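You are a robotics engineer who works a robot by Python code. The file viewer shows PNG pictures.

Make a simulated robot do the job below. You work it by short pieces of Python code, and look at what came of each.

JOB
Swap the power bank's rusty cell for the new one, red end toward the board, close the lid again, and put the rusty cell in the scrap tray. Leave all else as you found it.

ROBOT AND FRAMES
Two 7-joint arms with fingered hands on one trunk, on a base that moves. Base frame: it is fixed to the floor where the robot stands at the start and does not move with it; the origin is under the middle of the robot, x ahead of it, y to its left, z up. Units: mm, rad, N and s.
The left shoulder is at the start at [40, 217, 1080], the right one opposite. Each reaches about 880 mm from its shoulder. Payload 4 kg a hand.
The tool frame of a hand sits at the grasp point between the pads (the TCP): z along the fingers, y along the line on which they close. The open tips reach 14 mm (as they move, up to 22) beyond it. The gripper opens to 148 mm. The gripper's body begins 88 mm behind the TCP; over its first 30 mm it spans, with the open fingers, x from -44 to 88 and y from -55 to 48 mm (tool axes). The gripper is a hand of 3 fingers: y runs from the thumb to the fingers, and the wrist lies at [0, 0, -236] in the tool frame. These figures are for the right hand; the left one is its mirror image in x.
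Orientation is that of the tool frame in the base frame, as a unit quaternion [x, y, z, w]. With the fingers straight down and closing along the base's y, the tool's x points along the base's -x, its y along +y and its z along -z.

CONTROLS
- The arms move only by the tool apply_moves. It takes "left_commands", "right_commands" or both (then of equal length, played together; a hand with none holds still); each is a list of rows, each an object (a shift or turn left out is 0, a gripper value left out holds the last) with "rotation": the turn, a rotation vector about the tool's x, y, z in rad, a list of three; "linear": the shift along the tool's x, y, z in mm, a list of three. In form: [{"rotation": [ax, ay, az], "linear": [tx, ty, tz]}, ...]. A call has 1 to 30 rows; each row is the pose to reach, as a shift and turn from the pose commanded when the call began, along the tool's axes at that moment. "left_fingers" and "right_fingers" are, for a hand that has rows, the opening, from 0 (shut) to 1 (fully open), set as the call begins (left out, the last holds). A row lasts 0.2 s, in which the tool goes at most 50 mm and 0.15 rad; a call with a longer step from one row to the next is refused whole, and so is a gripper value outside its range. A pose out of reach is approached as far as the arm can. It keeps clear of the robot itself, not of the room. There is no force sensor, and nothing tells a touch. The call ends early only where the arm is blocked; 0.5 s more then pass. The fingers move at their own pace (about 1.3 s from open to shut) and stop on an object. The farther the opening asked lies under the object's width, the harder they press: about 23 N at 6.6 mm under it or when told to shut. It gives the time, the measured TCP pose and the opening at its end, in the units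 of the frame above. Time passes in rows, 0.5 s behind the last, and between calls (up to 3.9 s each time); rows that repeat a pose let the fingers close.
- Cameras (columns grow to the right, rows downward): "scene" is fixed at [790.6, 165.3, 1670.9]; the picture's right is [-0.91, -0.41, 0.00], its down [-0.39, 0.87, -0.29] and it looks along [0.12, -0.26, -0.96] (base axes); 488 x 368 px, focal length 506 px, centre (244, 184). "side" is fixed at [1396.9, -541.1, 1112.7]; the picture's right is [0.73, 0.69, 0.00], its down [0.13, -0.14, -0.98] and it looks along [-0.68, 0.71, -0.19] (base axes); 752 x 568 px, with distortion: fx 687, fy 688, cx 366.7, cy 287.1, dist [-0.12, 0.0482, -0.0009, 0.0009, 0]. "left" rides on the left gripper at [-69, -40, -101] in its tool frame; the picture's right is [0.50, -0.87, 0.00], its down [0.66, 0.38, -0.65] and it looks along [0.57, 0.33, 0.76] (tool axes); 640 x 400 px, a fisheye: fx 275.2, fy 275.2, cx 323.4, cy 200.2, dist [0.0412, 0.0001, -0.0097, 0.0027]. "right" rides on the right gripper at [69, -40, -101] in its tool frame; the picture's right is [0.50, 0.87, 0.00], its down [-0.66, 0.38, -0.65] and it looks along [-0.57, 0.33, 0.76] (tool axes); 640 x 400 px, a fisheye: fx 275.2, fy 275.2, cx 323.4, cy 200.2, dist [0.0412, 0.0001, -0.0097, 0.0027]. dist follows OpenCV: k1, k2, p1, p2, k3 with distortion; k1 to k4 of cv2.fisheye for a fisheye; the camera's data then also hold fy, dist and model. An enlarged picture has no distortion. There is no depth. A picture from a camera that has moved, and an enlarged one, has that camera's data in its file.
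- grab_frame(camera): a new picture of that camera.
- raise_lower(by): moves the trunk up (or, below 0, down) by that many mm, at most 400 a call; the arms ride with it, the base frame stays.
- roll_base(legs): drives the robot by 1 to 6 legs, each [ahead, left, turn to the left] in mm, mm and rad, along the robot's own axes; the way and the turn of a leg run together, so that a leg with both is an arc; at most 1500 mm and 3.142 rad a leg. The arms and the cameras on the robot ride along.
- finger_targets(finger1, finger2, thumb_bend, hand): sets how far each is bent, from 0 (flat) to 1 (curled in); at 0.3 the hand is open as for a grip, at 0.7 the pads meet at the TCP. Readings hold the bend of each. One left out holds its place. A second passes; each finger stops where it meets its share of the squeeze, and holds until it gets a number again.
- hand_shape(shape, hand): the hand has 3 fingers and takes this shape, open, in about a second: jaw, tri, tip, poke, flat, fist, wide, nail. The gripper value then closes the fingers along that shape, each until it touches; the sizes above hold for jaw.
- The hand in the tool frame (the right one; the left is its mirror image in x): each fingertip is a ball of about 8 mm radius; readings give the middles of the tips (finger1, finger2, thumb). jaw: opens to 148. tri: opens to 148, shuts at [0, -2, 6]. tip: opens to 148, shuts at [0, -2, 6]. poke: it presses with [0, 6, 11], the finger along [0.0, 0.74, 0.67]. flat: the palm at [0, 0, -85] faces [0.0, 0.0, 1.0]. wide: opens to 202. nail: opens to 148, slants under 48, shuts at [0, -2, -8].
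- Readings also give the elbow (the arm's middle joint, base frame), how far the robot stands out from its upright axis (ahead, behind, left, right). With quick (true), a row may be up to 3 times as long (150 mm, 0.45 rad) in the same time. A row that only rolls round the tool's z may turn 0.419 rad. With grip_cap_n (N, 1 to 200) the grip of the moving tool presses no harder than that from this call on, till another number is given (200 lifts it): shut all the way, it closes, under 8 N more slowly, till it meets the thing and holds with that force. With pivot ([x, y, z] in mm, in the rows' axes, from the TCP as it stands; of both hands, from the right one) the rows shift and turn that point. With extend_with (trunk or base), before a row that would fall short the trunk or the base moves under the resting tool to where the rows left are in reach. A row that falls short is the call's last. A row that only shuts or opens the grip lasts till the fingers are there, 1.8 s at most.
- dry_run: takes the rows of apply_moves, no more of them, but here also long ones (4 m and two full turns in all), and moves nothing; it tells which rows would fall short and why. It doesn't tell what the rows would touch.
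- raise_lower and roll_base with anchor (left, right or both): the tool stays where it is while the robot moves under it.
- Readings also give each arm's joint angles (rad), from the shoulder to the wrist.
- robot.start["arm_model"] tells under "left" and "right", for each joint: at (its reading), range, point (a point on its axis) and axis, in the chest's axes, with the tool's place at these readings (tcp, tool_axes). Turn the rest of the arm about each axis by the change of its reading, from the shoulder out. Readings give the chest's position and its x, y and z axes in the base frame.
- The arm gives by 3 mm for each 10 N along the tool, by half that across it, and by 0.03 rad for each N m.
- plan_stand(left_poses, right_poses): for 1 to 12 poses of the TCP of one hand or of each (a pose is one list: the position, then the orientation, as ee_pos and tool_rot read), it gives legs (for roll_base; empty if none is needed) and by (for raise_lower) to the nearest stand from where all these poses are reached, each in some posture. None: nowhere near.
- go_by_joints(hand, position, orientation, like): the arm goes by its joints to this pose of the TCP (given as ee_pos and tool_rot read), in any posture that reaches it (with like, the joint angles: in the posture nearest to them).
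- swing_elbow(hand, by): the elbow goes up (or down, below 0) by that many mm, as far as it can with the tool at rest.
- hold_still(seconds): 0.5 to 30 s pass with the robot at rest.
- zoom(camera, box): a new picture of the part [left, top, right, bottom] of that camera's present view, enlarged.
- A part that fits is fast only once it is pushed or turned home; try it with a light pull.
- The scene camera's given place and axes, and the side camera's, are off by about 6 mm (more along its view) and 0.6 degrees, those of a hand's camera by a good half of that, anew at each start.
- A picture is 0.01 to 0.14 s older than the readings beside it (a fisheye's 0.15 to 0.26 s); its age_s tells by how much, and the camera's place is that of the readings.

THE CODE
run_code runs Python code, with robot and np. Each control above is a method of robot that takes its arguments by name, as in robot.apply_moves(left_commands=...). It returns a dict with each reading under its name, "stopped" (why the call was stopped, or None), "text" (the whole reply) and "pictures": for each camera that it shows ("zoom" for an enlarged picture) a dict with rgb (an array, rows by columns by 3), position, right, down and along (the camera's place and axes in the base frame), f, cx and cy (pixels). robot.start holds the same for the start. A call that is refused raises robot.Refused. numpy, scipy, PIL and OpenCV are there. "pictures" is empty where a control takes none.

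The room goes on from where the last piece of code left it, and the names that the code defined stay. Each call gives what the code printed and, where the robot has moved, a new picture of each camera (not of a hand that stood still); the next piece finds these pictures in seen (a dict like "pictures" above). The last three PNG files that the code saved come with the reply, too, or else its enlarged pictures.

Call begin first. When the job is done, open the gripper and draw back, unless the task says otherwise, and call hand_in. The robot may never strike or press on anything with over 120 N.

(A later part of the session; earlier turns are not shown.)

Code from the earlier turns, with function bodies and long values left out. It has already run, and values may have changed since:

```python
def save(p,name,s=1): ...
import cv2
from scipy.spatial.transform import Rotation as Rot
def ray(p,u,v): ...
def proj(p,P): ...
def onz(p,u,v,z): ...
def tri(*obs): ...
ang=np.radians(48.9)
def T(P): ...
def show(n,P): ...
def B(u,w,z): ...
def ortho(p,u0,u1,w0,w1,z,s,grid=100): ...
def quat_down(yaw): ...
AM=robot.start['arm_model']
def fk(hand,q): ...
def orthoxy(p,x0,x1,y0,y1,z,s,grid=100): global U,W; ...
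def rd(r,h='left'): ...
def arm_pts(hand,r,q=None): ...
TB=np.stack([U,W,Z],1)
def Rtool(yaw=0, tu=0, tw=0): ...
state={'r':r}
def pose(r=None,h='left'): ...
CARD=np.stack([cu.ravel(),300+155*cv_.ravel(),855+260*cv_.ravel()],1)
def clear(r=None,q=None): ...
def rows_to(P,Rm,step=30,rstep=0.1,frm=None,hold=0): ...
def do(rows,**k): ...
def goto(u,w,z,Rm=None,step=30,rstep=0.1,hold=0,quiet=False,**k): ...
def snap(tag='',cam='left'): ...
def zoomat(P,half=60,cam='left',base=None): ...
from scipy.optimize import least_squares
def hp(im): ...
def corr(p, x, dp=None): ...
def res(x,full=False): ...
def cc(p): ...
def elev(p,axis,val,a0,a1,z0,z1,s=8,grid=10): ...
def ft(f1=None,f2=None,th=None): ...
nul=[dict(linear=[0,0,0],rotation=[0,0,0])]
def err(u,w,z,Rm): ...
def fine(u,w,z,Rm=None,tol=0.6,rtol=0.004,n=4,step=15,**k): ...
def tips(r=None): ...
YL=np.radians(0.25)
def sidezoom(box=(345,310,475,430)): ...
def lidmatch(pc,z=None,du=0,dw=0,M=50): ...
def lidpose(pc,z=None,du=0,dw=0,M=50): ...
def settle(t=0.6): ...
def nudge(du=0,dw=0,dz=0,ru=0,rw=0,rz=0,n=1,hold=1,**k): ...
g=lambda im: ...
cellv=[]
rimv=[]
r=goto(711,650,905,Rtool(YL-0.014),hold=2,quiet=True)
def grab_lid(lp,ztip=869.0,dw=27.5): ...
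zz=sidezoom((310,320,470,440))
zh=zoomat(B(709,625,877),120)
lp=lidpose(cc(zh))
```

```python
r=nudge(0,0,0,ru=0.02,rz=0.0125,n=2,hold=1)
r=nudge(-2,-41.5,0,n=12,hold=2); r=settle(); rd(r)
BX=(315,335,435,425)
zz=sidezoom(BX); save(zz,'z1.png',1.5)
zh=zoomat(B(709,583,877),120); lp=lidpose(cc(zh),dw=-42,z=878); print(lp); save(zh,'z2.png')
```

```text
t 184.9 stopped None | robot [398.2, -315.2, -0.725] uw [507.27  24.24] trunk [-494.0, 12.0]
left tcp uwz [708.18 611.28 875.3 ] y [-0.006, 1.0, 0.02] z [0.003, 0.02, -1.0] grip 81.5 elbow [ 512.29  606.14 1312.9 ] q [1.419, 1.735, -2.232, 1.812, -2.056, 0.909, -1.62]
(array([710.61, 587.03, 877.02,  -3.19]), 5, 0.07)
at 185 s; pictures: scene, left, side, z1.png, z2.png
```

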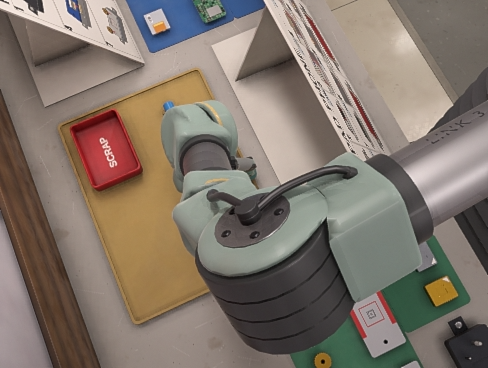

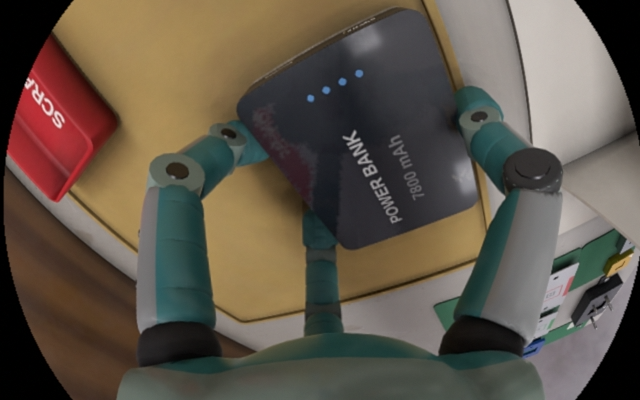

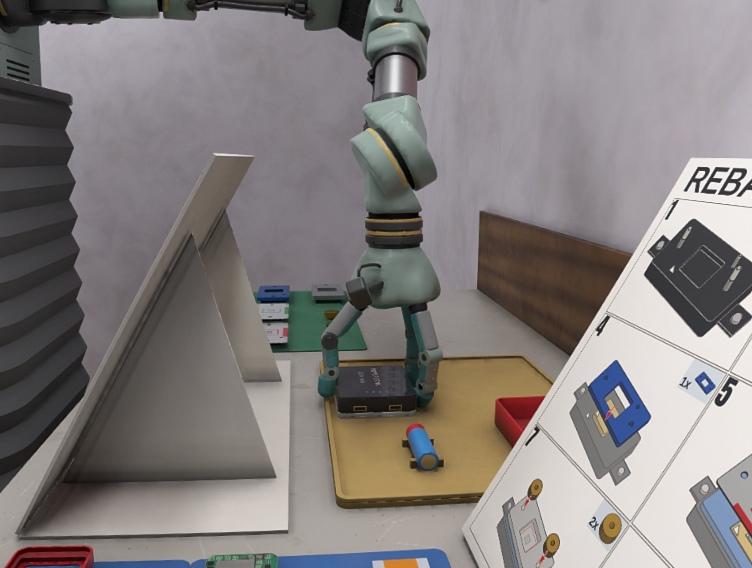

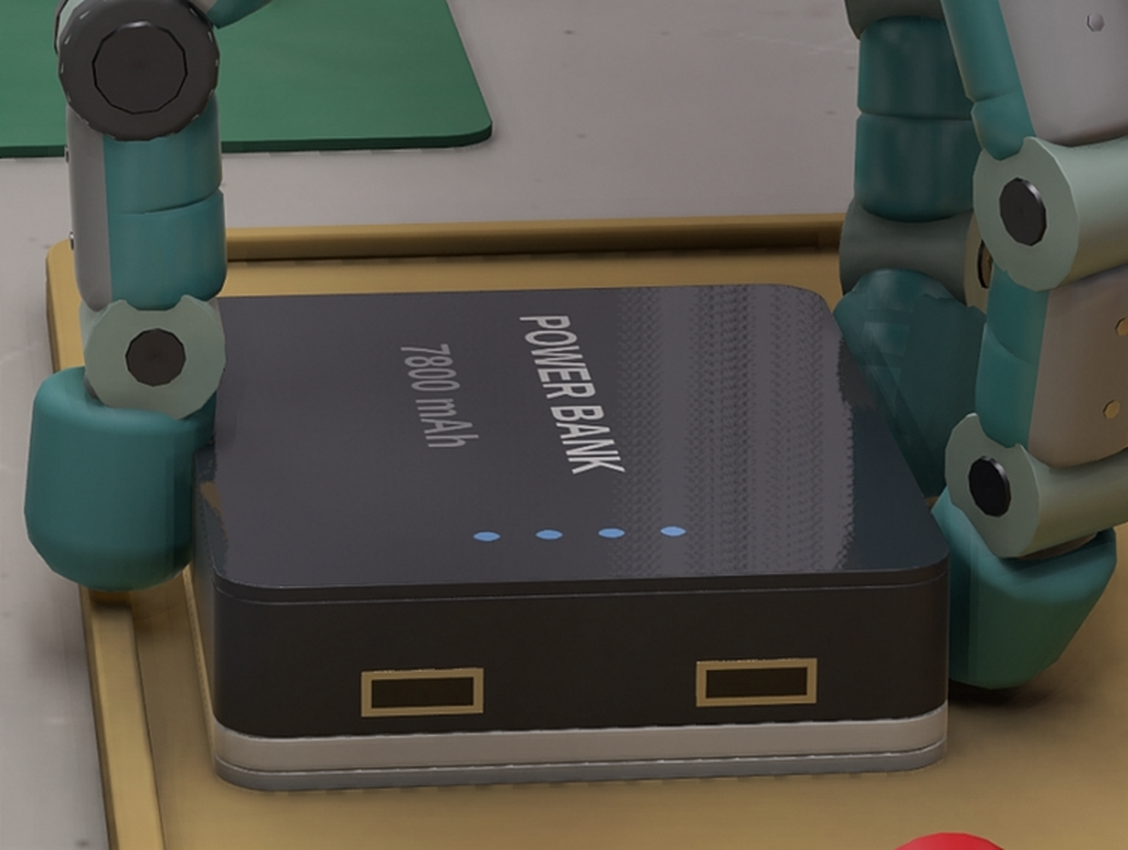

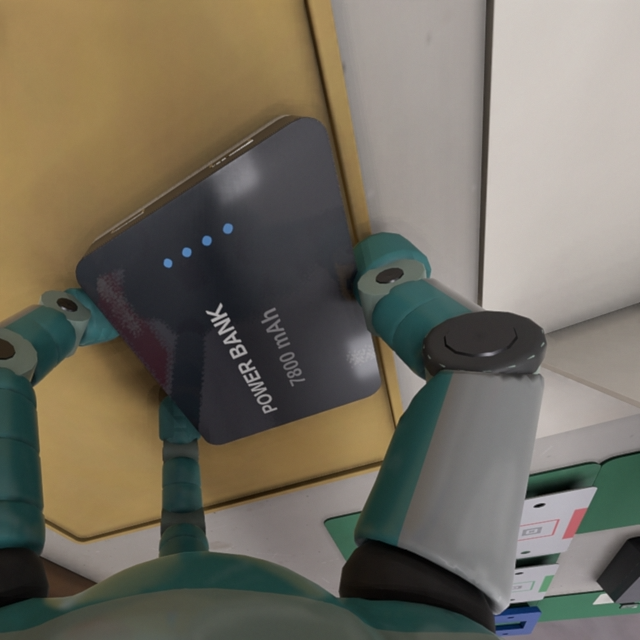

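```python
ZR=zz['rgb'].copy()
def gray(im): return cv2.cvtColor(im,cv2.COLOR_RGB2GRAY).astype(np.float32)
def track(im,ref,box,M=(90,60)):
    x0,y0,x1,y1=box; t=gray(ref)[y0:y1,x0:x1]; g=gray(im)
    X0=max(0,x0-M[0]);Y0=max(0,y0-M[1])
    m=cv2.matchTemplate(g[Y0:y1+M[1],X0:x1+M[0]],t,cv2.TM_CCOEFF_NORMED)
    _,mx,_,(X,Y)=cv2.minMaxLoc(m)
    return X+X0-x0,Y+Y0-y0,round(mx,2)
SC=6.1 # px per mm at the bank's end face
def trk(tag=''):
    z=sidezoom(BX); im=z['rgb']
    o={n:track(im,ZR,b) for n,b in dict(usbL=(232,438,332,484),usbR=(456,432,552,476),baseL=(160,492,230,535),baseR=(590,480,645,520),knuckle=(35,15,125,85)).items()}
    o['tray']=track(im,ZR,(55,520,100,565),M=(30,0))
    print(tag,T(pose()[0]),{k:(round(v[0]/SC,1),round(-v[1]/SC,1),v[2]) for k,v in o.items()})
    return z
for i in range(5):
    r=nudge(0,-2,0,n=2,hold=1); z=trk(i)
save(z,'z1.png',1.5)
```

```text
0 [709.   608.82 874.5 ] {'usbL': (-2.6, 0.0, 0.97), 'usbR': (-2.6, 0.0, 0.96), 'baseL': (-2.8, 0.0, 0.93), 'baseR': (-2.6, -0.2, 0.94), 'knuckle': (-2.5, 0.2, 0.96), 'tray': (0.0, 0.0, 1.0)}
1 [709.41 606.52 874.8 ] {'usbL': (-5.4, 0.0, 0.96), 'usbR': (-5.4, 0.0, 0.96), 'baseL': (-5.6, 0.0, 0.92), 'baseR': (-5.4, -0.2, 0.95), 'knuckle': (-5.1, 0.2, 0.99), 'tray': (0.0, 0.0, 0.99)}
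2 [708.07 604.41 874.8 ] {'usbL': (-6.9, 0.0, 0.96), 'usbR': (-6.9, 0.0, 0.96), 'baseL': (-6.7, 0.0, 0.91), 'baseR': (-6.9, -0.2, 0.93), 'knuckle': (-5.7, -1.0, 0.62), 'tray': (0.0, 0.0, 0.99)}
3 [708.1  603.92 874.7 ] {'usbL': (-6.9, -0.2, 0.96), 'usbR': (-6.9, 0.0, 0.97), 'baseL': (-6.7, -0.2, 0.9), 'baseR': (-6.7, 0.0, 0.94), 'knuckle': (-5.7, -1.5, 0.54), 'tray': (0.0, 0.0, 0.99)}
4 [708.5 602.4 875.2] {'usbL': (-6.9, -0.2, 0.95), 'usbR': (-6.9, 0.0, 0.99), 'baseL': (-6.9, -0.2, 0.93), 'baseR': (-6.9, 0.0, 0.99), 'knuckle': (14.8, -0.7, 0.41), 'tray': (-0.2, 0.0, 0.99)}
at 189 s; pictures: scene, left, side, z1.png
```

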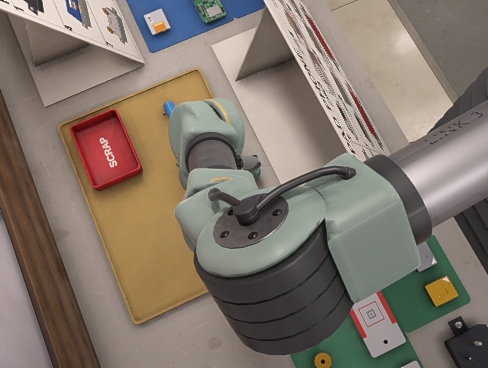

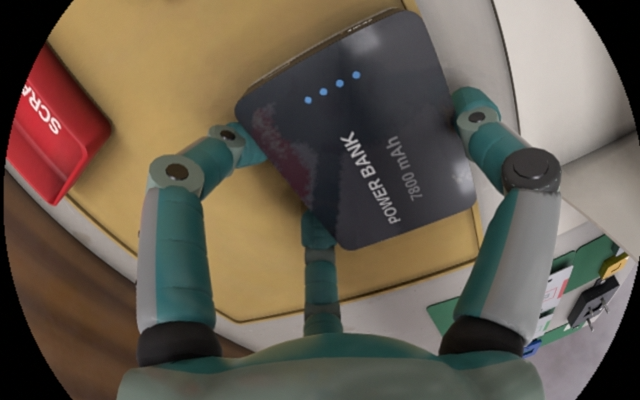

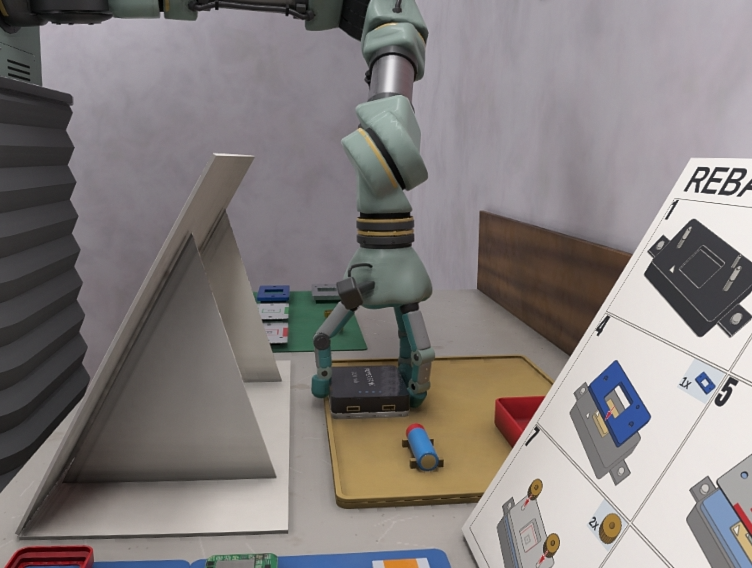

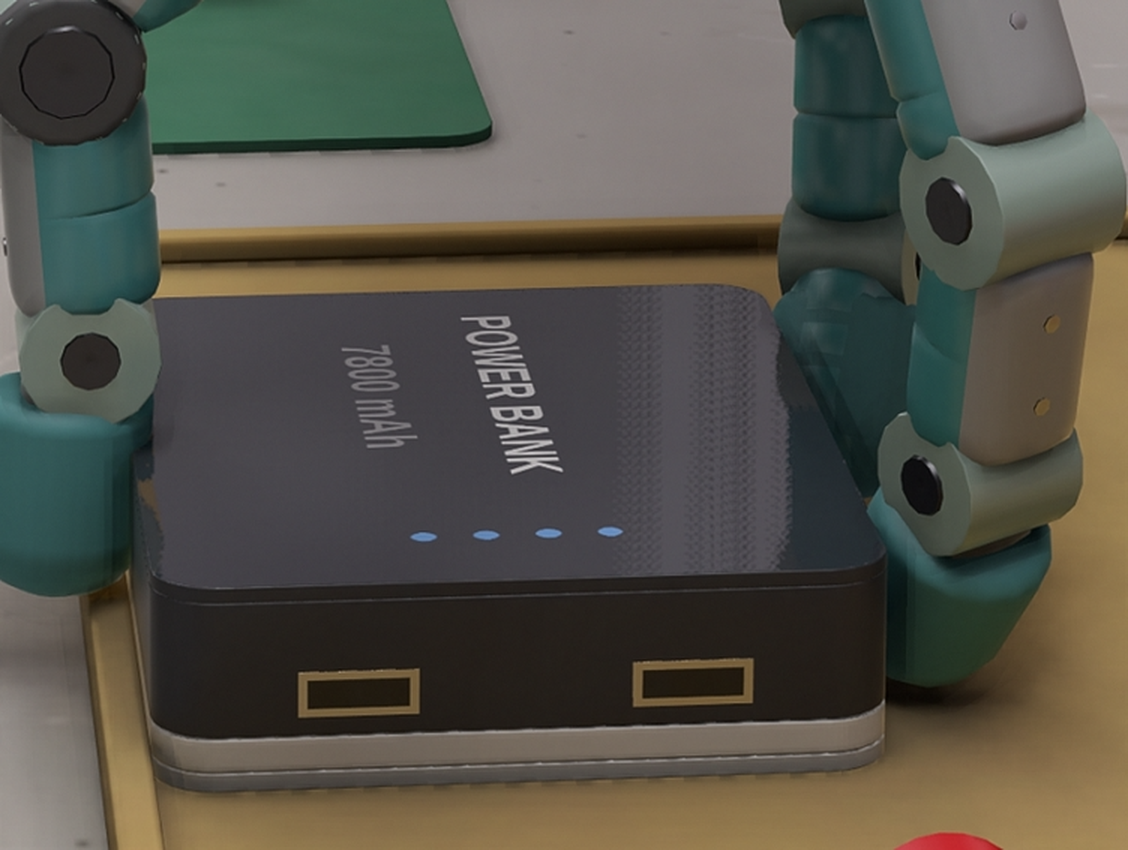

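```python
zs=[]
for i in range(4):
    r=nudge(0,0,1.5,n=1,hold=1); z=trk(i); zs.append(z)
save(np.vstack([q['rgb'][330:560] for q in zs]),'z1.png',1.3)
```

```text
0 [708.47 601.98 875.5 ] {'usbL': (-8.0, -0.2, 0.99), 'usbR': (-8.0, 0.0, 0.97), 'baseL': (-8.0, -0.2, 0.95), 'baseR': (-7.9, 0.0, 0.97), 'knuckle': (14.8, -0.5, 0.42), 'tray': (-1.3, 0.0, 0.98)}
1 [708.52 600.7  875.5 ] {'usbL': (-9.0, -0.2, 0.97), 'usbR': (-8.9, 0.0, 0.97), 'baseL': (-9.0, -0.2, 0.92), 'baseR': (-8.7, 0.0, 0.96), 'knuckle': (14.8, -0.7, 0.42), 'tray': (-2.1, 0.0, 0.99)}
2 [708.94 601.59 875.2 ] {'usbL': (-9.0, 0.0, 0.96), 'usbR': (-9.0, 0.5, 0.98), 'baseL': (-9.2, -0.2, 0.92), 'baseR': (-8.9, 0.0, 0.71), 'knuckle': (14.8, -0.7, 0.42), 'tray': (-2.1, 0.0, 0.98)}
3 [708.69 600.05 877.8 ] {'usbL': (-9.8, 1.3, 0.96), 'usbR': (-9.7, 1.8, 0.95), 'baseL': (-10.0, 0.0, 0.75), 'baseR': (-9.7, 0.5, 0.63), 'knuckle': (14.8, -0.8, 0.42), 'tray': (-2.8, 0.0, 0.98)}
at 191 s; pictures: scene, left, side, z1.png
```

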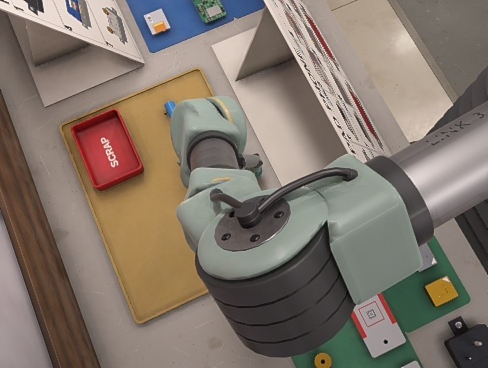

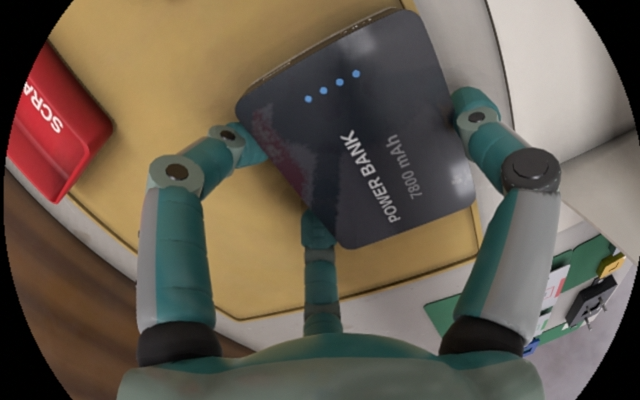

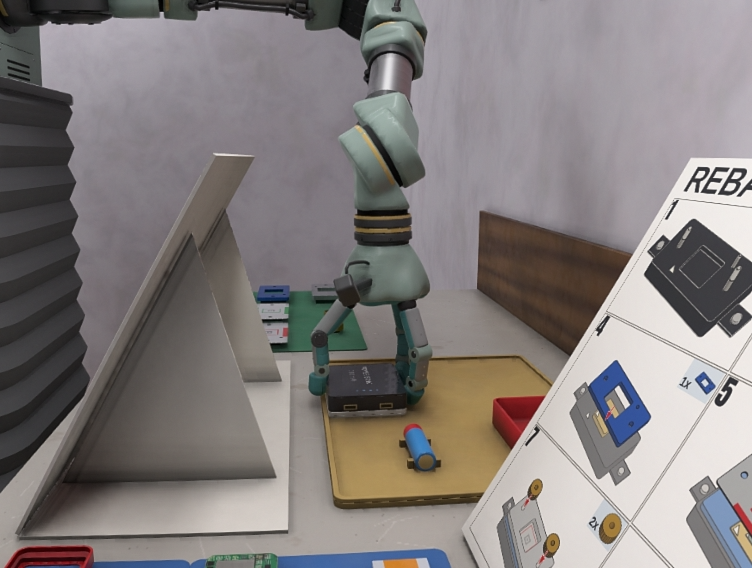

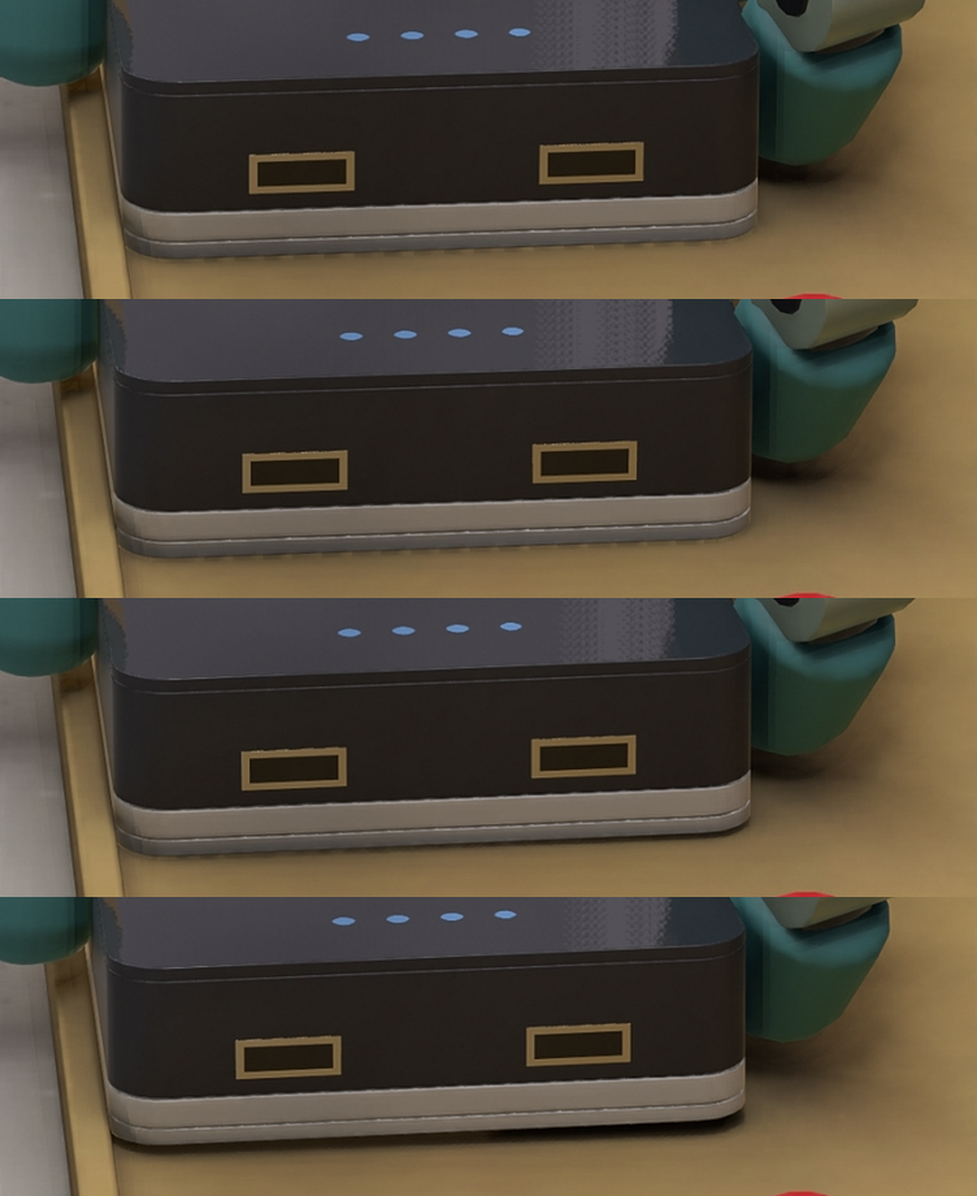

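```python
r=nudge(0,14,0,n=4,hold=1); z=trk('off')
r=do(nul*5,left_fingers=0.0); print(r['left_bend'],r['left_fingertips'],r['left_grip_width']); z0=trk('shut')
r=nudge(0,0,10,n=1,hold=2); z=trk('up')
save(np.hstack([z0['rgb'],z['rgb']]),'z1.png')
```

```text
off [708.77 613.65 879.4 ] {'usbL': (2.1, 4.9, 0.98), 'usbR': (2.1, 4.8, 0.98), 'baseL': (0.7, 2.5, 0.72), 'baseR': (2.0, 2.1, 0.59), 'knuckle': (2.0, 2.5, 0.58), 'tray': (-3.0, 0.0, 0.99)}
[0.57, 0.56, 0.41] [[-24.1, 20.7, 9.5], [26.7, 18.8, 8.3], [0.4, -72.4, 3.9]] 68.2
shut [709.06 613.77 879.3 ] {'usbL': (3.0, 5.7, 0.92), 'usbR': (2.6, 4.9, 0.96), 'baseL': (2.3, 3.8, 0.7), 'baseR': (1.8, 2.8, 0.61), 'knuckle': (1.6, -9.8, 0.59), 'tray': (-3.0, 0.0, 0.99)}
up [708.54 614.52 891.3 ] {'usbL': (7.7, 8.5, 0.16), 'usbR': (14.3, 6.4, 0.17), 'baseL': (11.3, 8.2, 0.09), 'baseR': (-14.8, 6.9, 0.04), 'knuckle': (1.8, -1.8, 0.49), 'tray': (-3.0, 0.0, 0.99)}
at 195 s; pictures: scene, left, side, z1.png
```

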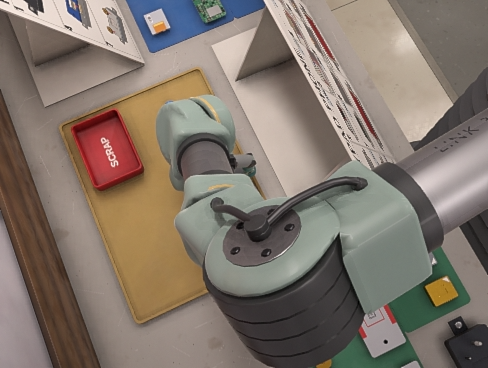

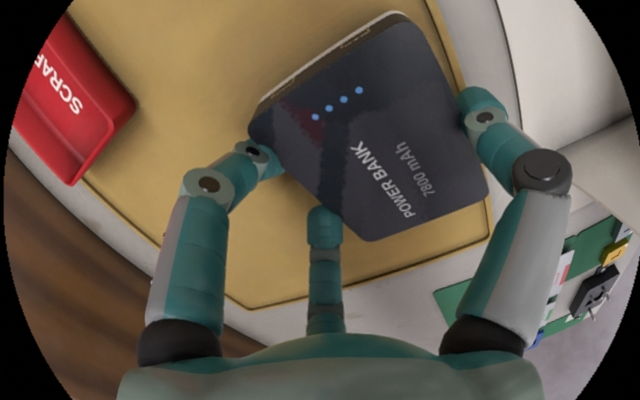

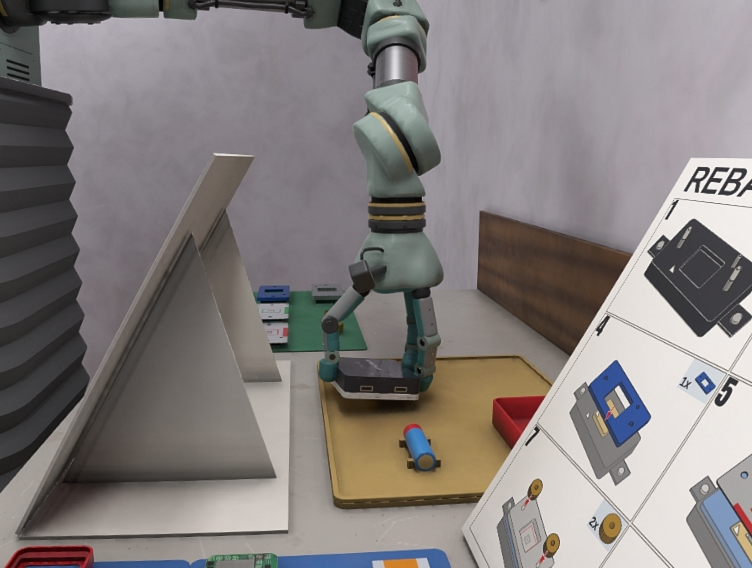

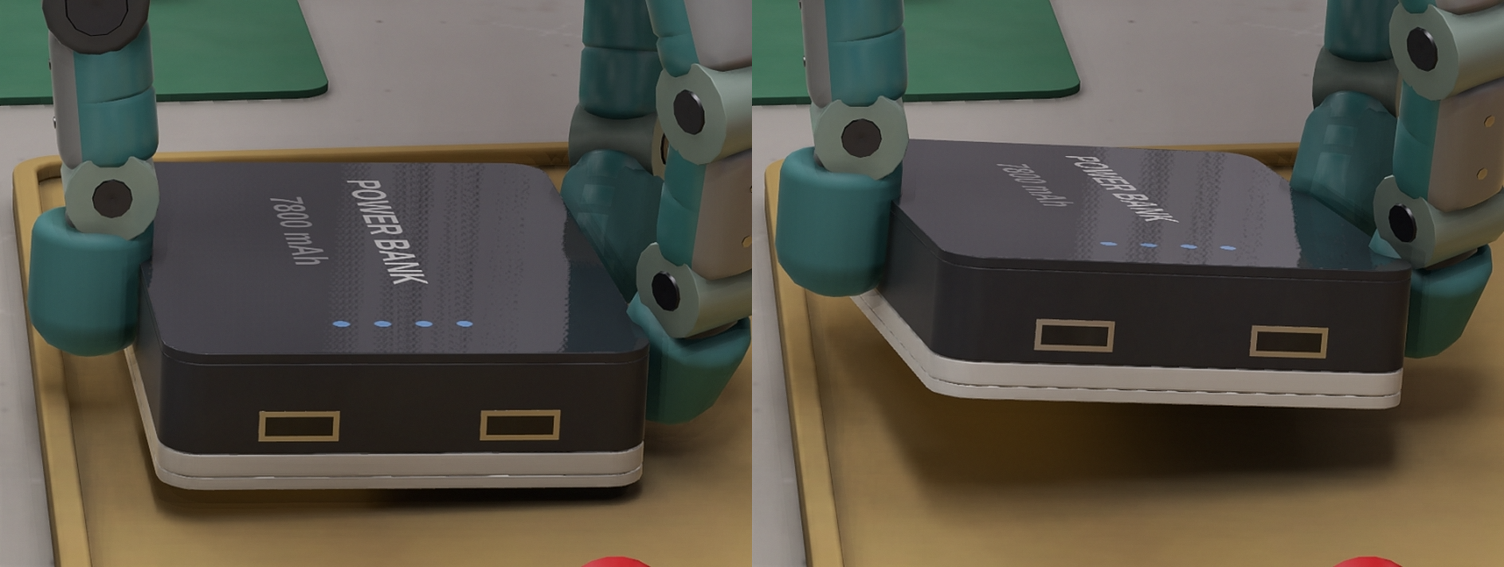

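```python
r=nudge(0,3,-14,n=3,hold=1); print(r['left_bend'],r['left_fingertips']); z0=sidezoom(BX)
save(z0,'z1.png')
```

```text
[0.67, 0.64, 0.42] [[-5.1, 16.5, 6.6], [15.2, 14.1, 3.2], [0.2, -74.1, 3.2]]
at 197 s; pictures: scene, left, side, z1.png
```

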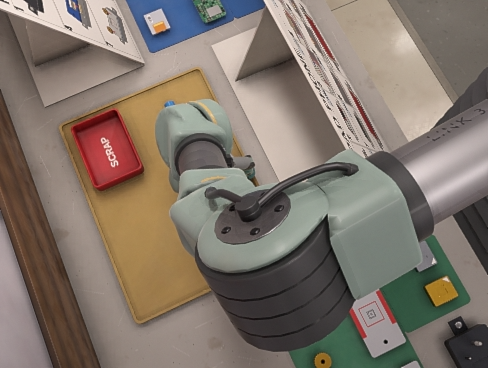

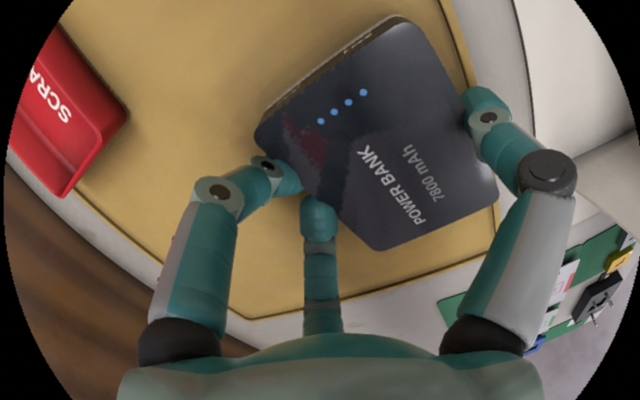

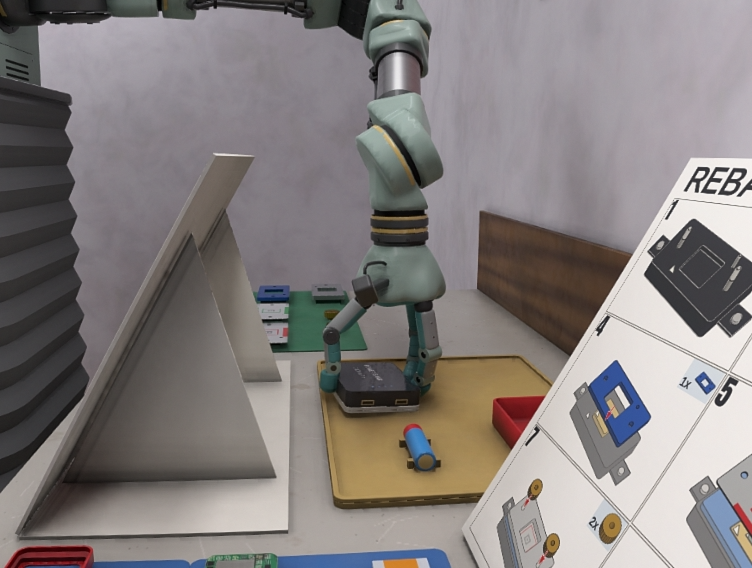

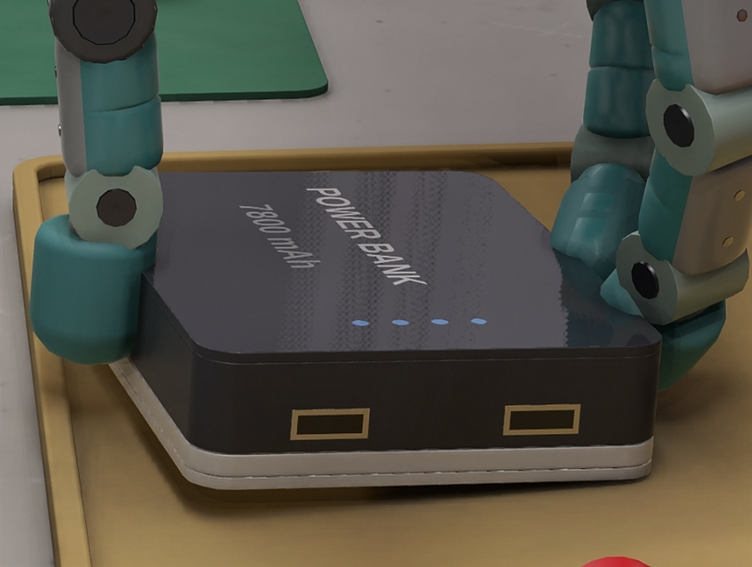

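```python
r=nudge(0,0,-3,n=2,hold=1)
ft(0.58,0.58,0.33); ft(0.42,0.42,0.25); r=settle()
z0=sidezoom(BX); save(z0,'z1.png')
r=nudge(0,0,50,n=4,hold=1)
r=robot.hand_shape(shape='jaw',hand='left'); state['r']=r
r=goto(710,600,950,hold=2); settle()
zh=zoomat(B(709,590,877),100); save(ortho(cc(zh),620,800,520,680,877,5,10),'z2.png')
```

```text
[0.55, 0.57, 0.34] [[-32.1, 15.1, 4.7], [27.8, 17.0, 5.3], [0.0, -84.5, 3.7]] 89.6 None
[0.42, 0.42, 0.31] [[-51.6, 29.9, 6.1], [52.4, 30.6, 5.2], [0.1, -88.1, 3.7]] 114.1 None
t 204.6 stopped None | robot [398.1, -315.2, -0.725] uw [507.2   24.18] trunk [-494.0, 12.0]
left tcp uwz [710.63 598.43 949.2 ] y [-0.004, 1.0, 0.002] z [-0.001, 0.002, -1.0] grip 147.6 elbow [ 470.35  599.15 1333.6 ] q [1.347, 1.869, -1.918, 1.967, -2.075, 1.208, -1.758]
clear [218, 158, 143]
at 205 s; pictures: scene, left, side, z1.png, z2.png
```

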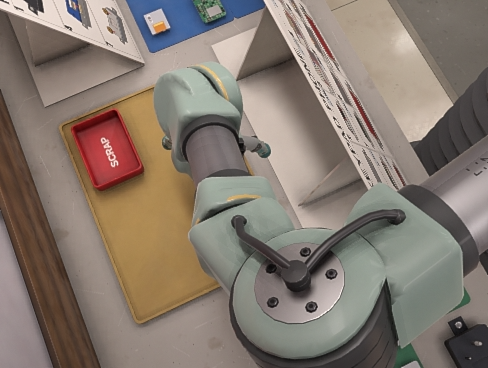

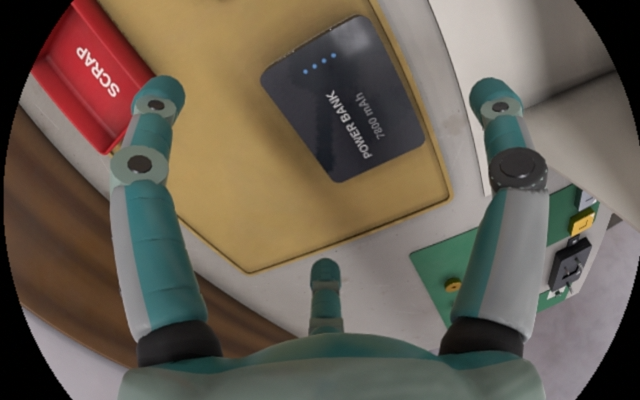

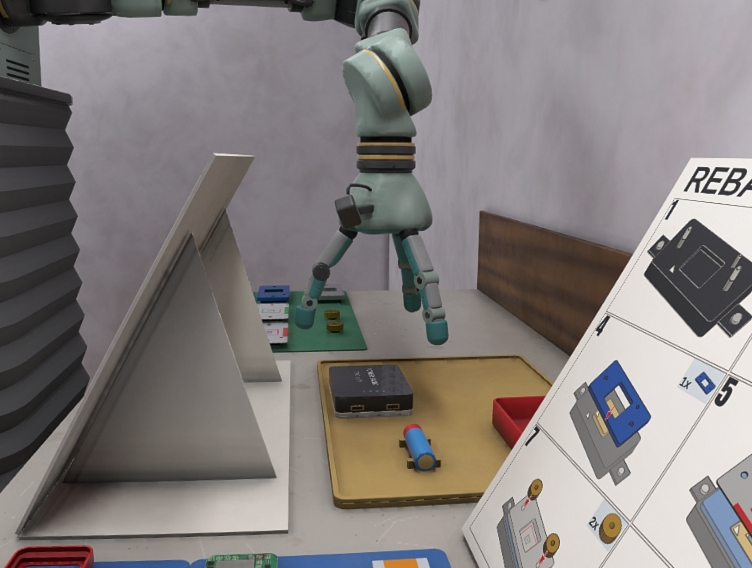

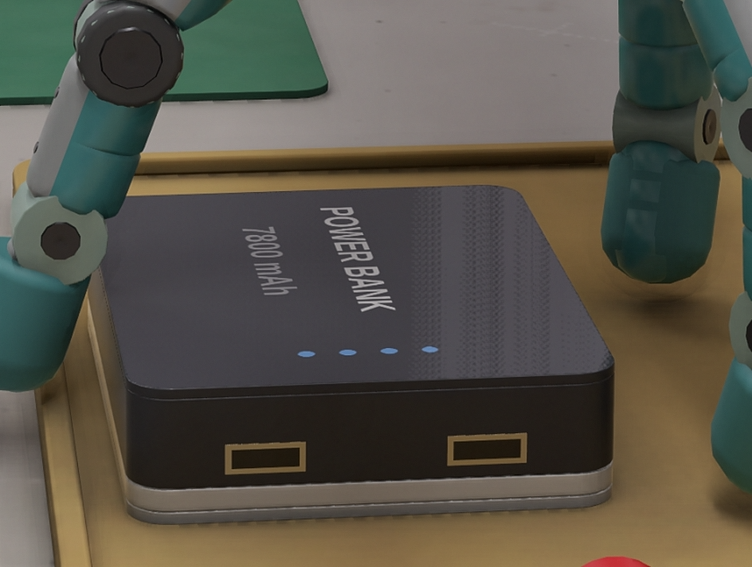

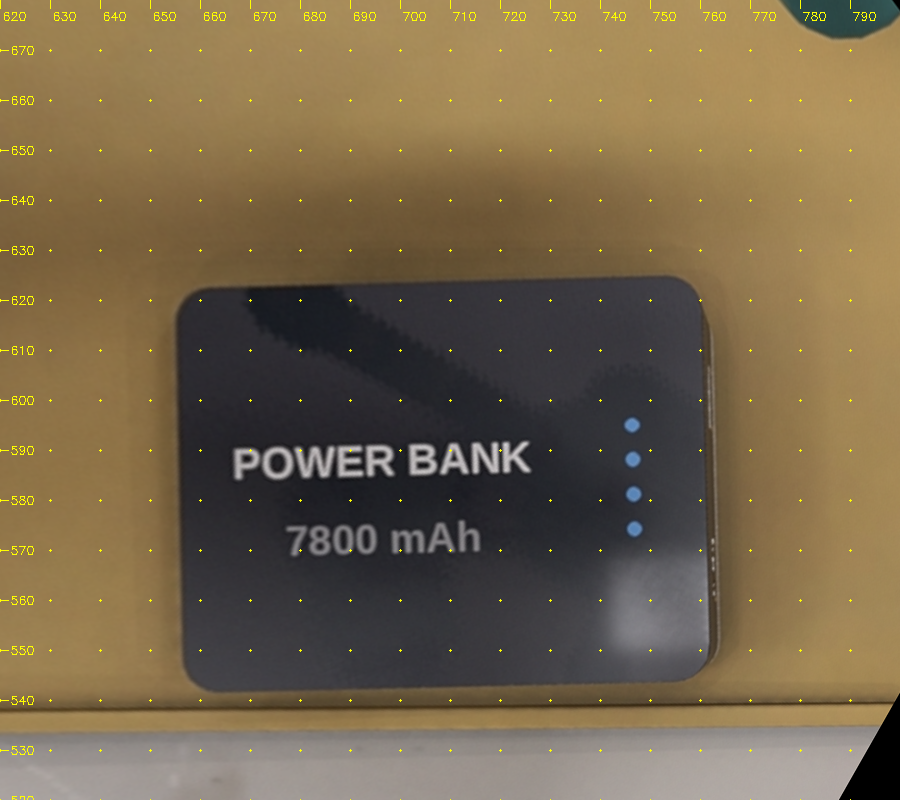

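```python
p=snap('now')
save(np.vstack([ortho(cc(rimv[0]['base']),520,980,400,580,852,2.5,20),ortho(cc(cellv[3]['base']),520,980,400,580,852,2.5,20)]),'z1.png')
from scipy.optimize import minimize
def chest_at(u,w,head,z):
    c,s_=np.cos(head),np.sin(head)
    return {'chest axes':[[c,s_,0],[-s_,c,0],[0,0,1]],'chest position':B(u,w,z)+np.array([c*10,s_*10,0])}
def ik(hand,rr,P,Rm,q0,elbow_up=0.0):
    rng=np.array(AM[hand]['range'])
    def f(q):
        p,R_=arm_pts(hand,rr,q)
        return np.concatenate([p[-1]-P,300*Rot.from_matrix(R_@Rm.T).as_rotvec(),[elbow_up*(1700-p[3][2])*0.002],0.05*(q-q0)])
    so=least_squares(f,np.clip(q0,rng[:,0]+0.06,rng[:,1]-0.06),bounds=(rng[:,0]+0.05,rng[:,1]-0.05))
    p,R_=arm_pts(hand,rr,so.x); p=p@TB
    cl=[round(np.linalg.norm((p[a]+np.linspace(0,1,25)[:,None]*(p[b]-p[a]))[:,None]-CARD[None],axis=2).min()) for a,b in ((1,3),(3,5),(5,7))]
    return so.x,round(np.linalg.norm(so.fun[:6]),1),p[3],cl
qL=np.array(robot.start['left_joint angles']); qR=np.array(robot.start['right_joint angles'])
for zc in (1200,1300):
  rr=chest_at(760,0,ang,zc)
  print(zc,'L',ik('left',rr,B(660,606,876),Rtool(),qL,5))
  print(zc,'R',ik('right',rr,B(880,565,868),Rtool(),qR,5))
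  print(zc,'R scrap',ik('right',rr,B(850,720,890),Rtool(0,0.4),qR,5))
```

```text
Traceback (most recent call last):
  File "code42", line 3, in <module>
    save(np.vstack([ortho(cc(rimv[0]['base']),520,980,400,580,852,2.5,20),ortho(cc(cellv[3]['base']),520,980,400,580,852,2.5,20)]),'z1.png')
                          ~~^^^^^^^^^^^^^^^^^
  File "code16", line 42, in cc
    def cc(p): return corr(p,CAM)
                      ~~~~^^^^^^^
  File "code16", line 16, in corr
    P,Rm=p['pose']; q=dict(p)
         ~^^^^^^^^
KeyError: 'pose'
at 205 s; pictures: none, as the robot has not moved
```

```python
def bs(z): q=dict(z['base']); q['pose']=z['pose']; return cc(q)
save(np.vstack([ortho(bs(rimv[0]),520,980,400,580,852,2.5,20),ortho(bs(cellv[3]),520,980,400,580,852,2.5,20)]),'z1.png')
def chest_at(u,w,head,z):
    c,s_=np.cos(head),np.sin(head)
    return {'chest axes':[[c,s_,0],[-s_,c,0],[0,0,1]],'chest position':B(u,w,z)+np.array([c*10,s_*10,0])}
def ik(hand,rr,P,Rm,q0,elbow_up=0.0):
    rng=np.array(AM[hand]['range'])
    def f(q):
        p,R_=arm_pts(hand,rr,q)
        return np.concatenate([p[-1]-P,300*Rot.from_matrix(R_@Rm.T).as_rotvec(),[elbow_up*(1700-p[3][2])*0.002],0.05*(q-q0)])
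    so=least_squares(f,np.clip(q0,rng[:,0]+0.06,rng[:,1]-0.06),bounds=(rng[:,0]+0.05,rng[:,1]-0.05))
    p,R_=arm_pts(hand,rr,so.x); p=p@TB
    cl=[round(np.linalg.norm((p[a]+np.linspace(0,1,25)[:,None]*(p[b]-p[a]))[:,None]-CARD[None],axis=2).min()) for a,b in ((1,3),(3,5),(5,7))]
    return so.x,round(np.linalg.norm(so.fun[:6]),1),p[3],cl
qL=np.array(robot.start['left_joint angles']); qR=np.array(robot.start['right_joint angles'])
for zc in (1200,1300):
  rr=chest_at(760,0,ang,zc)
  print(zc,'L',ik('left',rr,B(660,606,876),Rtool(),qL,5))
  print(zc,'R',ik('right',rr,B(880,565,868),Rtool(),qR,5))
  print(zc,'R scrap',ik('right',rr,B(850,720,890),Rtool(0,0.4),qR,5))
```

```text
1200 L (array([ 1.81,  0.08, -2.52,  1.13, -1.11,  1.08, -2.77]), np.float64(0.1), array([ 531.99,  408.5 , 1262.45]), [155, 89, 151])
1200 R (array([ 1.17,  0.29, -1.05,  1.13, -2.81,  2.26,  2.95]), np.float64(49.3), array([1055.04,  383.61, 1074.29]), [85, 30, 158])
1200 R scrap (array([ 1.41, -0.16, -0.81,  0.08, -2.81,  1.38,  2.95]), np.float64(40.3), array([ 895.45,  403.31, 1161.87]), [70, 37, 220])
1300 L (array([ 1.58,  0.04, -2.52,  0.96, -1.15,  1.  , -2.77]), np.float64(0.1), array([ 545.31,  413.75, 1279.06]), [169, 97, 151])
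1300 R (array([ 1.03,  0.2 , -1.  ,  0.89, -2.81,  1.98,  2.95]), np.float64(51.5), array([1023.42,  367.42, 1125.35]), [92, 5, 162])
1300 R scrap (array([ 1.24, -0.14, -0.7 ,  0.08, -2.81,  1.14,  2.95]), np.float64(37.3), array([ 908.07,  395.5 , 1205.15]), [108, 65, 202])
at 205 s; pictures: z1.png
```

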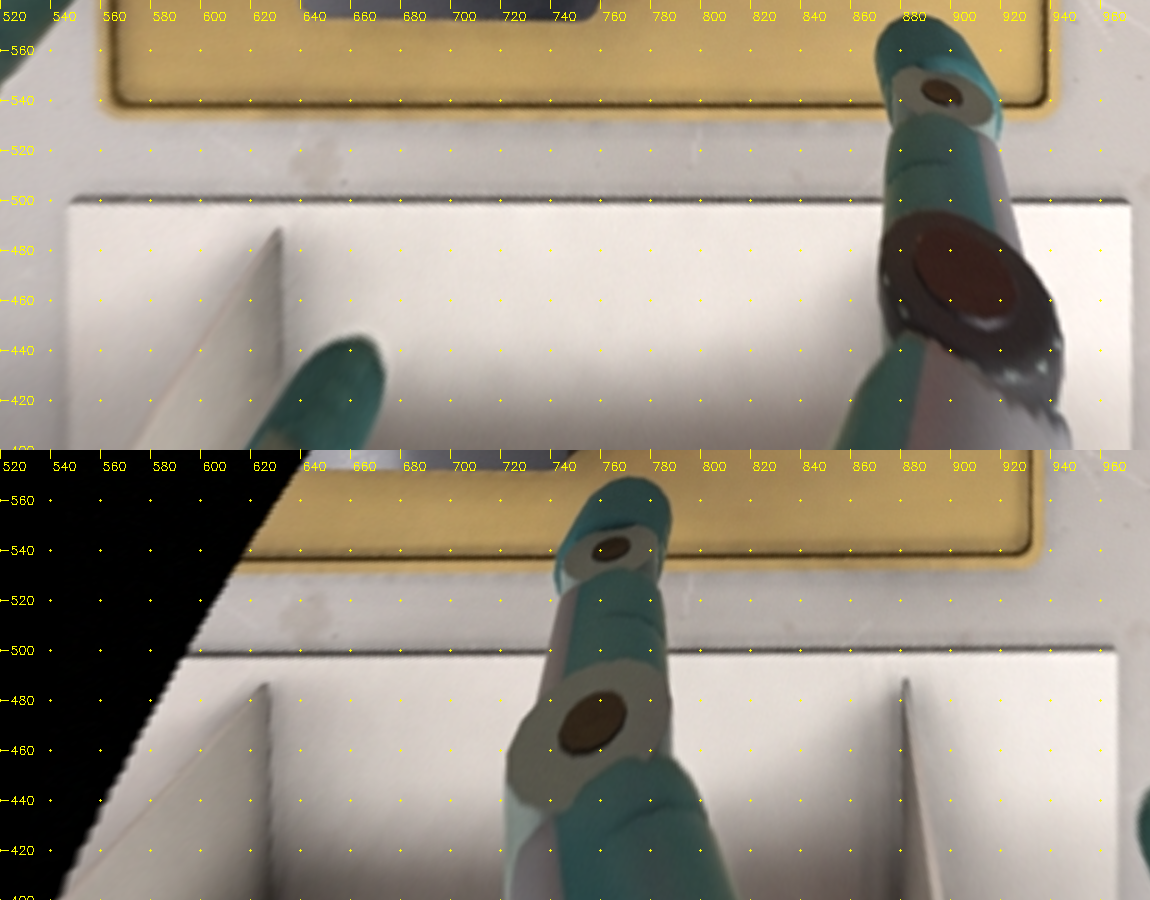

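```python
ft(0.45,0.45,0.28)
r=goto(708,610,905,Rtool(0.025),hold=2,quiet=True); settle()
zh=zoomat(B(709,583,877),110); lp=lidpose(cc(zh),dw=-41,z=877); print(lp)
grab_lid(lp[0],ztip=870)
r=nudge(0,0,0,ru=0.018,rz=-lp[0][3]/1000,n=2,hold=1); r=settle(); rd(r); print(clear())
BX=(275,335,425,447)
zz=sidezoom(BX); save(zz,'z1.png',1.5)
zh=zoomat(B(709,583,877),120); print(lidpose(cc(zh),dw=-41,z=878))
```

```text
[0.41, 0.41, 0.31] [[-52.7, 30.2, 6.4], [52.7, 30.8, 6.9], [-0.1, -83.6, 5.2]] 111.1 None
(array([708.61, 582.99, 877.66,  18.98]), 5, 0.06)
err [-0.8  -0.48 -1.4 ] [0.   0.   6.87]
err [-0.25 -0.66  0.2 ]
[0.49, 0.49, 0.34] [[-41.4, 24.0, 5.6], [41.2, 23.2, 5.6], [0.4, -79.4, 6.6]] 96.4 None
[0.54, 0.54, 0.39] [[-30.2, 20.3, 8.5], [30.3, 20.2, 7.0], [0.4, -72.3, 5.4]] 81.2 None
[0.54, 0.54, 0.39] [[-30.2, 20.3, 8.5], [30.3, 20.2, 7.0], [0.4, -72.3, 5.4]]
[[737.69 631.22 868.69]
 [677.22 629.33 870.12]
 [709.83 537.75 871.51]]
t 218.5 stopped None | robot [398.1, -315.2, -0.725] uw [507.2   24.18] trunk [-494.0, 12.0]
left tcp uwz [708.66 609.97 877.  ] y [-0.015, 1.0, 0.013] z [0.001, 0.013, -1.0] grip 81.6 elbow [ 510.68  609.65 1315.2 ] q [1.285, 1.742, -2.096, 1.827, -2.028, 0.908, -1.621]
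[201, 151, 151]
(array([707.43, 583.76, 878.45,  16.58]), 5, 0.12)
at 218 s; pictures: scene, left, side, z1.png
```

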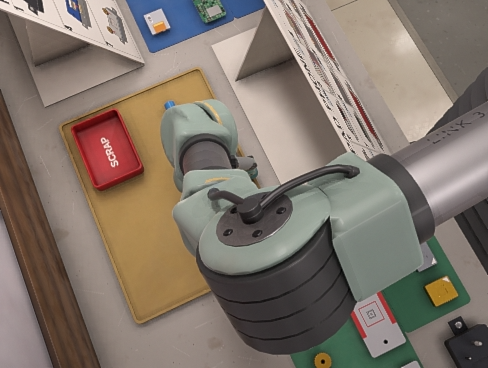

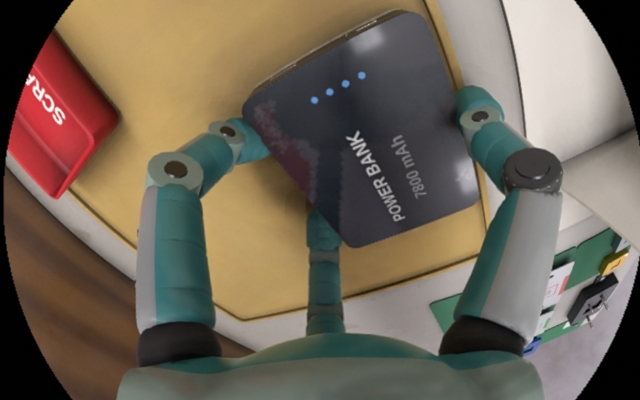

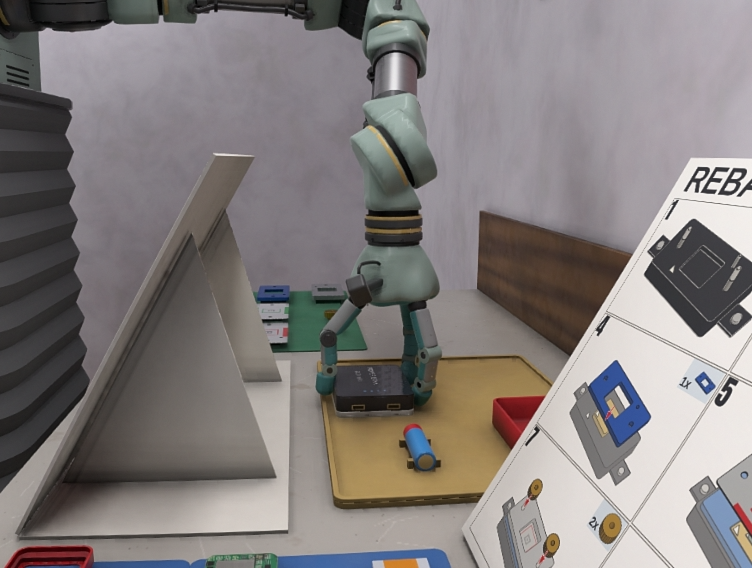

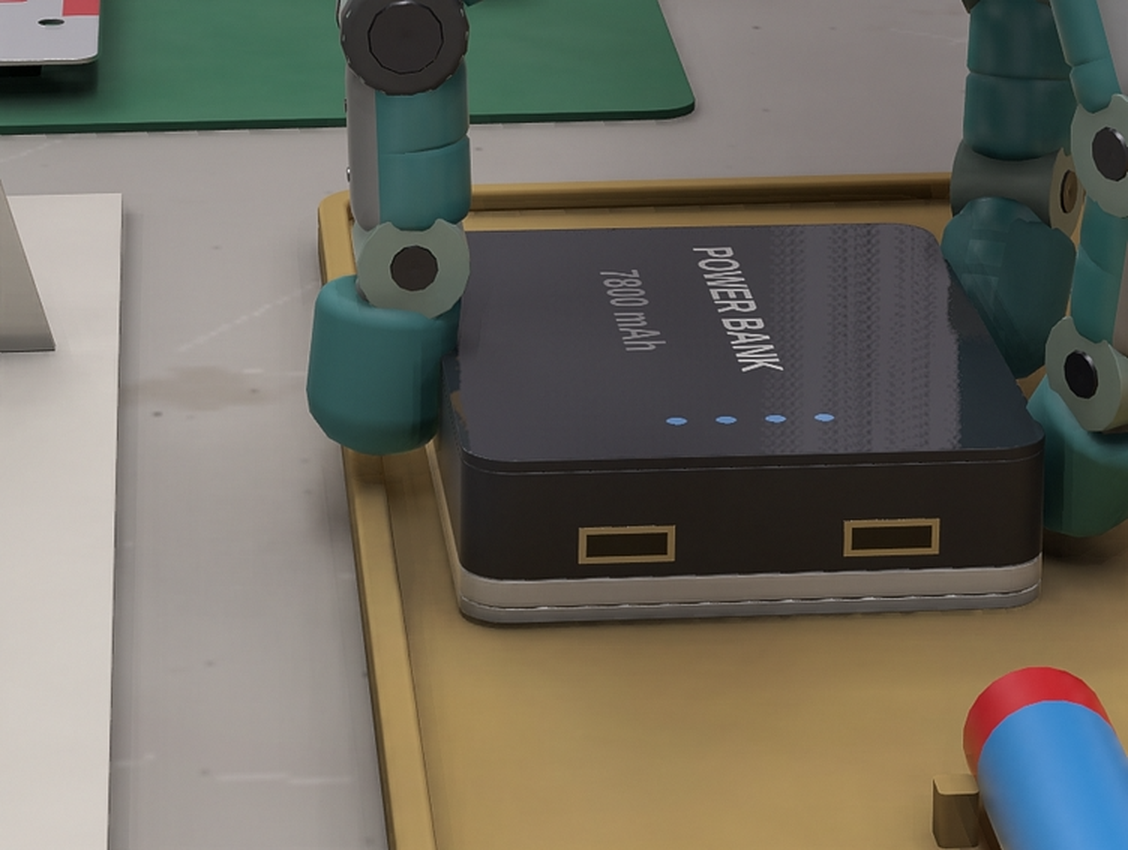

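```python
ZR=zz['rgb'].copy(); SC=4.85
TR=dict(usbL=(380,345,456,381),usbR=(556,340,632,376),baseL=(318,388,370,425),baseR=(650,380,700,412))
def trk(tag='',M=(230,90)):
    z=sidezoom(BX); im=z['rgb']
    o={n:track(im,ZR,b,M=(230,50) if n[0]=='u' else (230,20)) for n,b in TR.items()}
    o['tray']=track(im,ZR,(252,520,300,565),M=(230,0)); o['card']=track(im,ZR,(10,215,45,245),M=(10,3))
    print(tag,T(pose()[0]),{k:(round(v[0]/SC,1),round(-v[1]/SC,1),v[2]) for k,v in o.items()})
    return z
r=nudge(0,-5,-0.7,rz=-0.012,n=3,hold=1); z=trk()
for i in range(3):
    r=nudge(0,-5,0,n=3,hold=1); z=trk(i)
save(z,'z1.png',1.5)
```

```text
[709.71 607.71 877.2 ] {'usbL': (-0.6, -0.6, 0.97), 'usbR': (-0.6, -0.2, 0.97), 'baseL': (17.1, 0.0, 0.73), 'baseR': (-0.2, 0.0, 0.86), 'tray': (0.0, 0.0, 1.0), 'card': (0.0, 0.0, 1.0)}
0 [710.23 603.91 876.9 ] {'usbL': (-5.8, -0.6, 0.98), 'usbR': (-5.8, -0.4, 0.96), 'baseL': (13.4, 0.0, 0.75), 'baseR': (-5.4, -0.4, 0.87), 'tray': (0.0, 0.0, 0.99), 'card': (0.0, 0.0, 1.0)}
1 [709.01 599.53 876.3 ] {'usbL': (-8.2, -0.6, 0.97), 'usbR': (-44.7, -1.6, 0.97), 'baseL': (12.8, 0.0, 0.74), 'baseR': (-7.8, -0.4, 0.85), 'tray': (0.0, 0.0, 0.99), 'card': (0.0, 0.0, 1.0)}
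2 [708.64 595.23 876.4 ] {'usbL': (24.5, 0.4, 0.97), 'usbR': (-11.8, -0.6, 0.98), 'baseL': (-7.4, -0.8, 0.73), 'baseR': (-11.3, -0.4, 0.89), 'tray': (-3.7, 0.0, 0.99), 'card': (0.0, 0.0, 1.0)}
at 222 s; pictures: scene, left, side, z1.png
```

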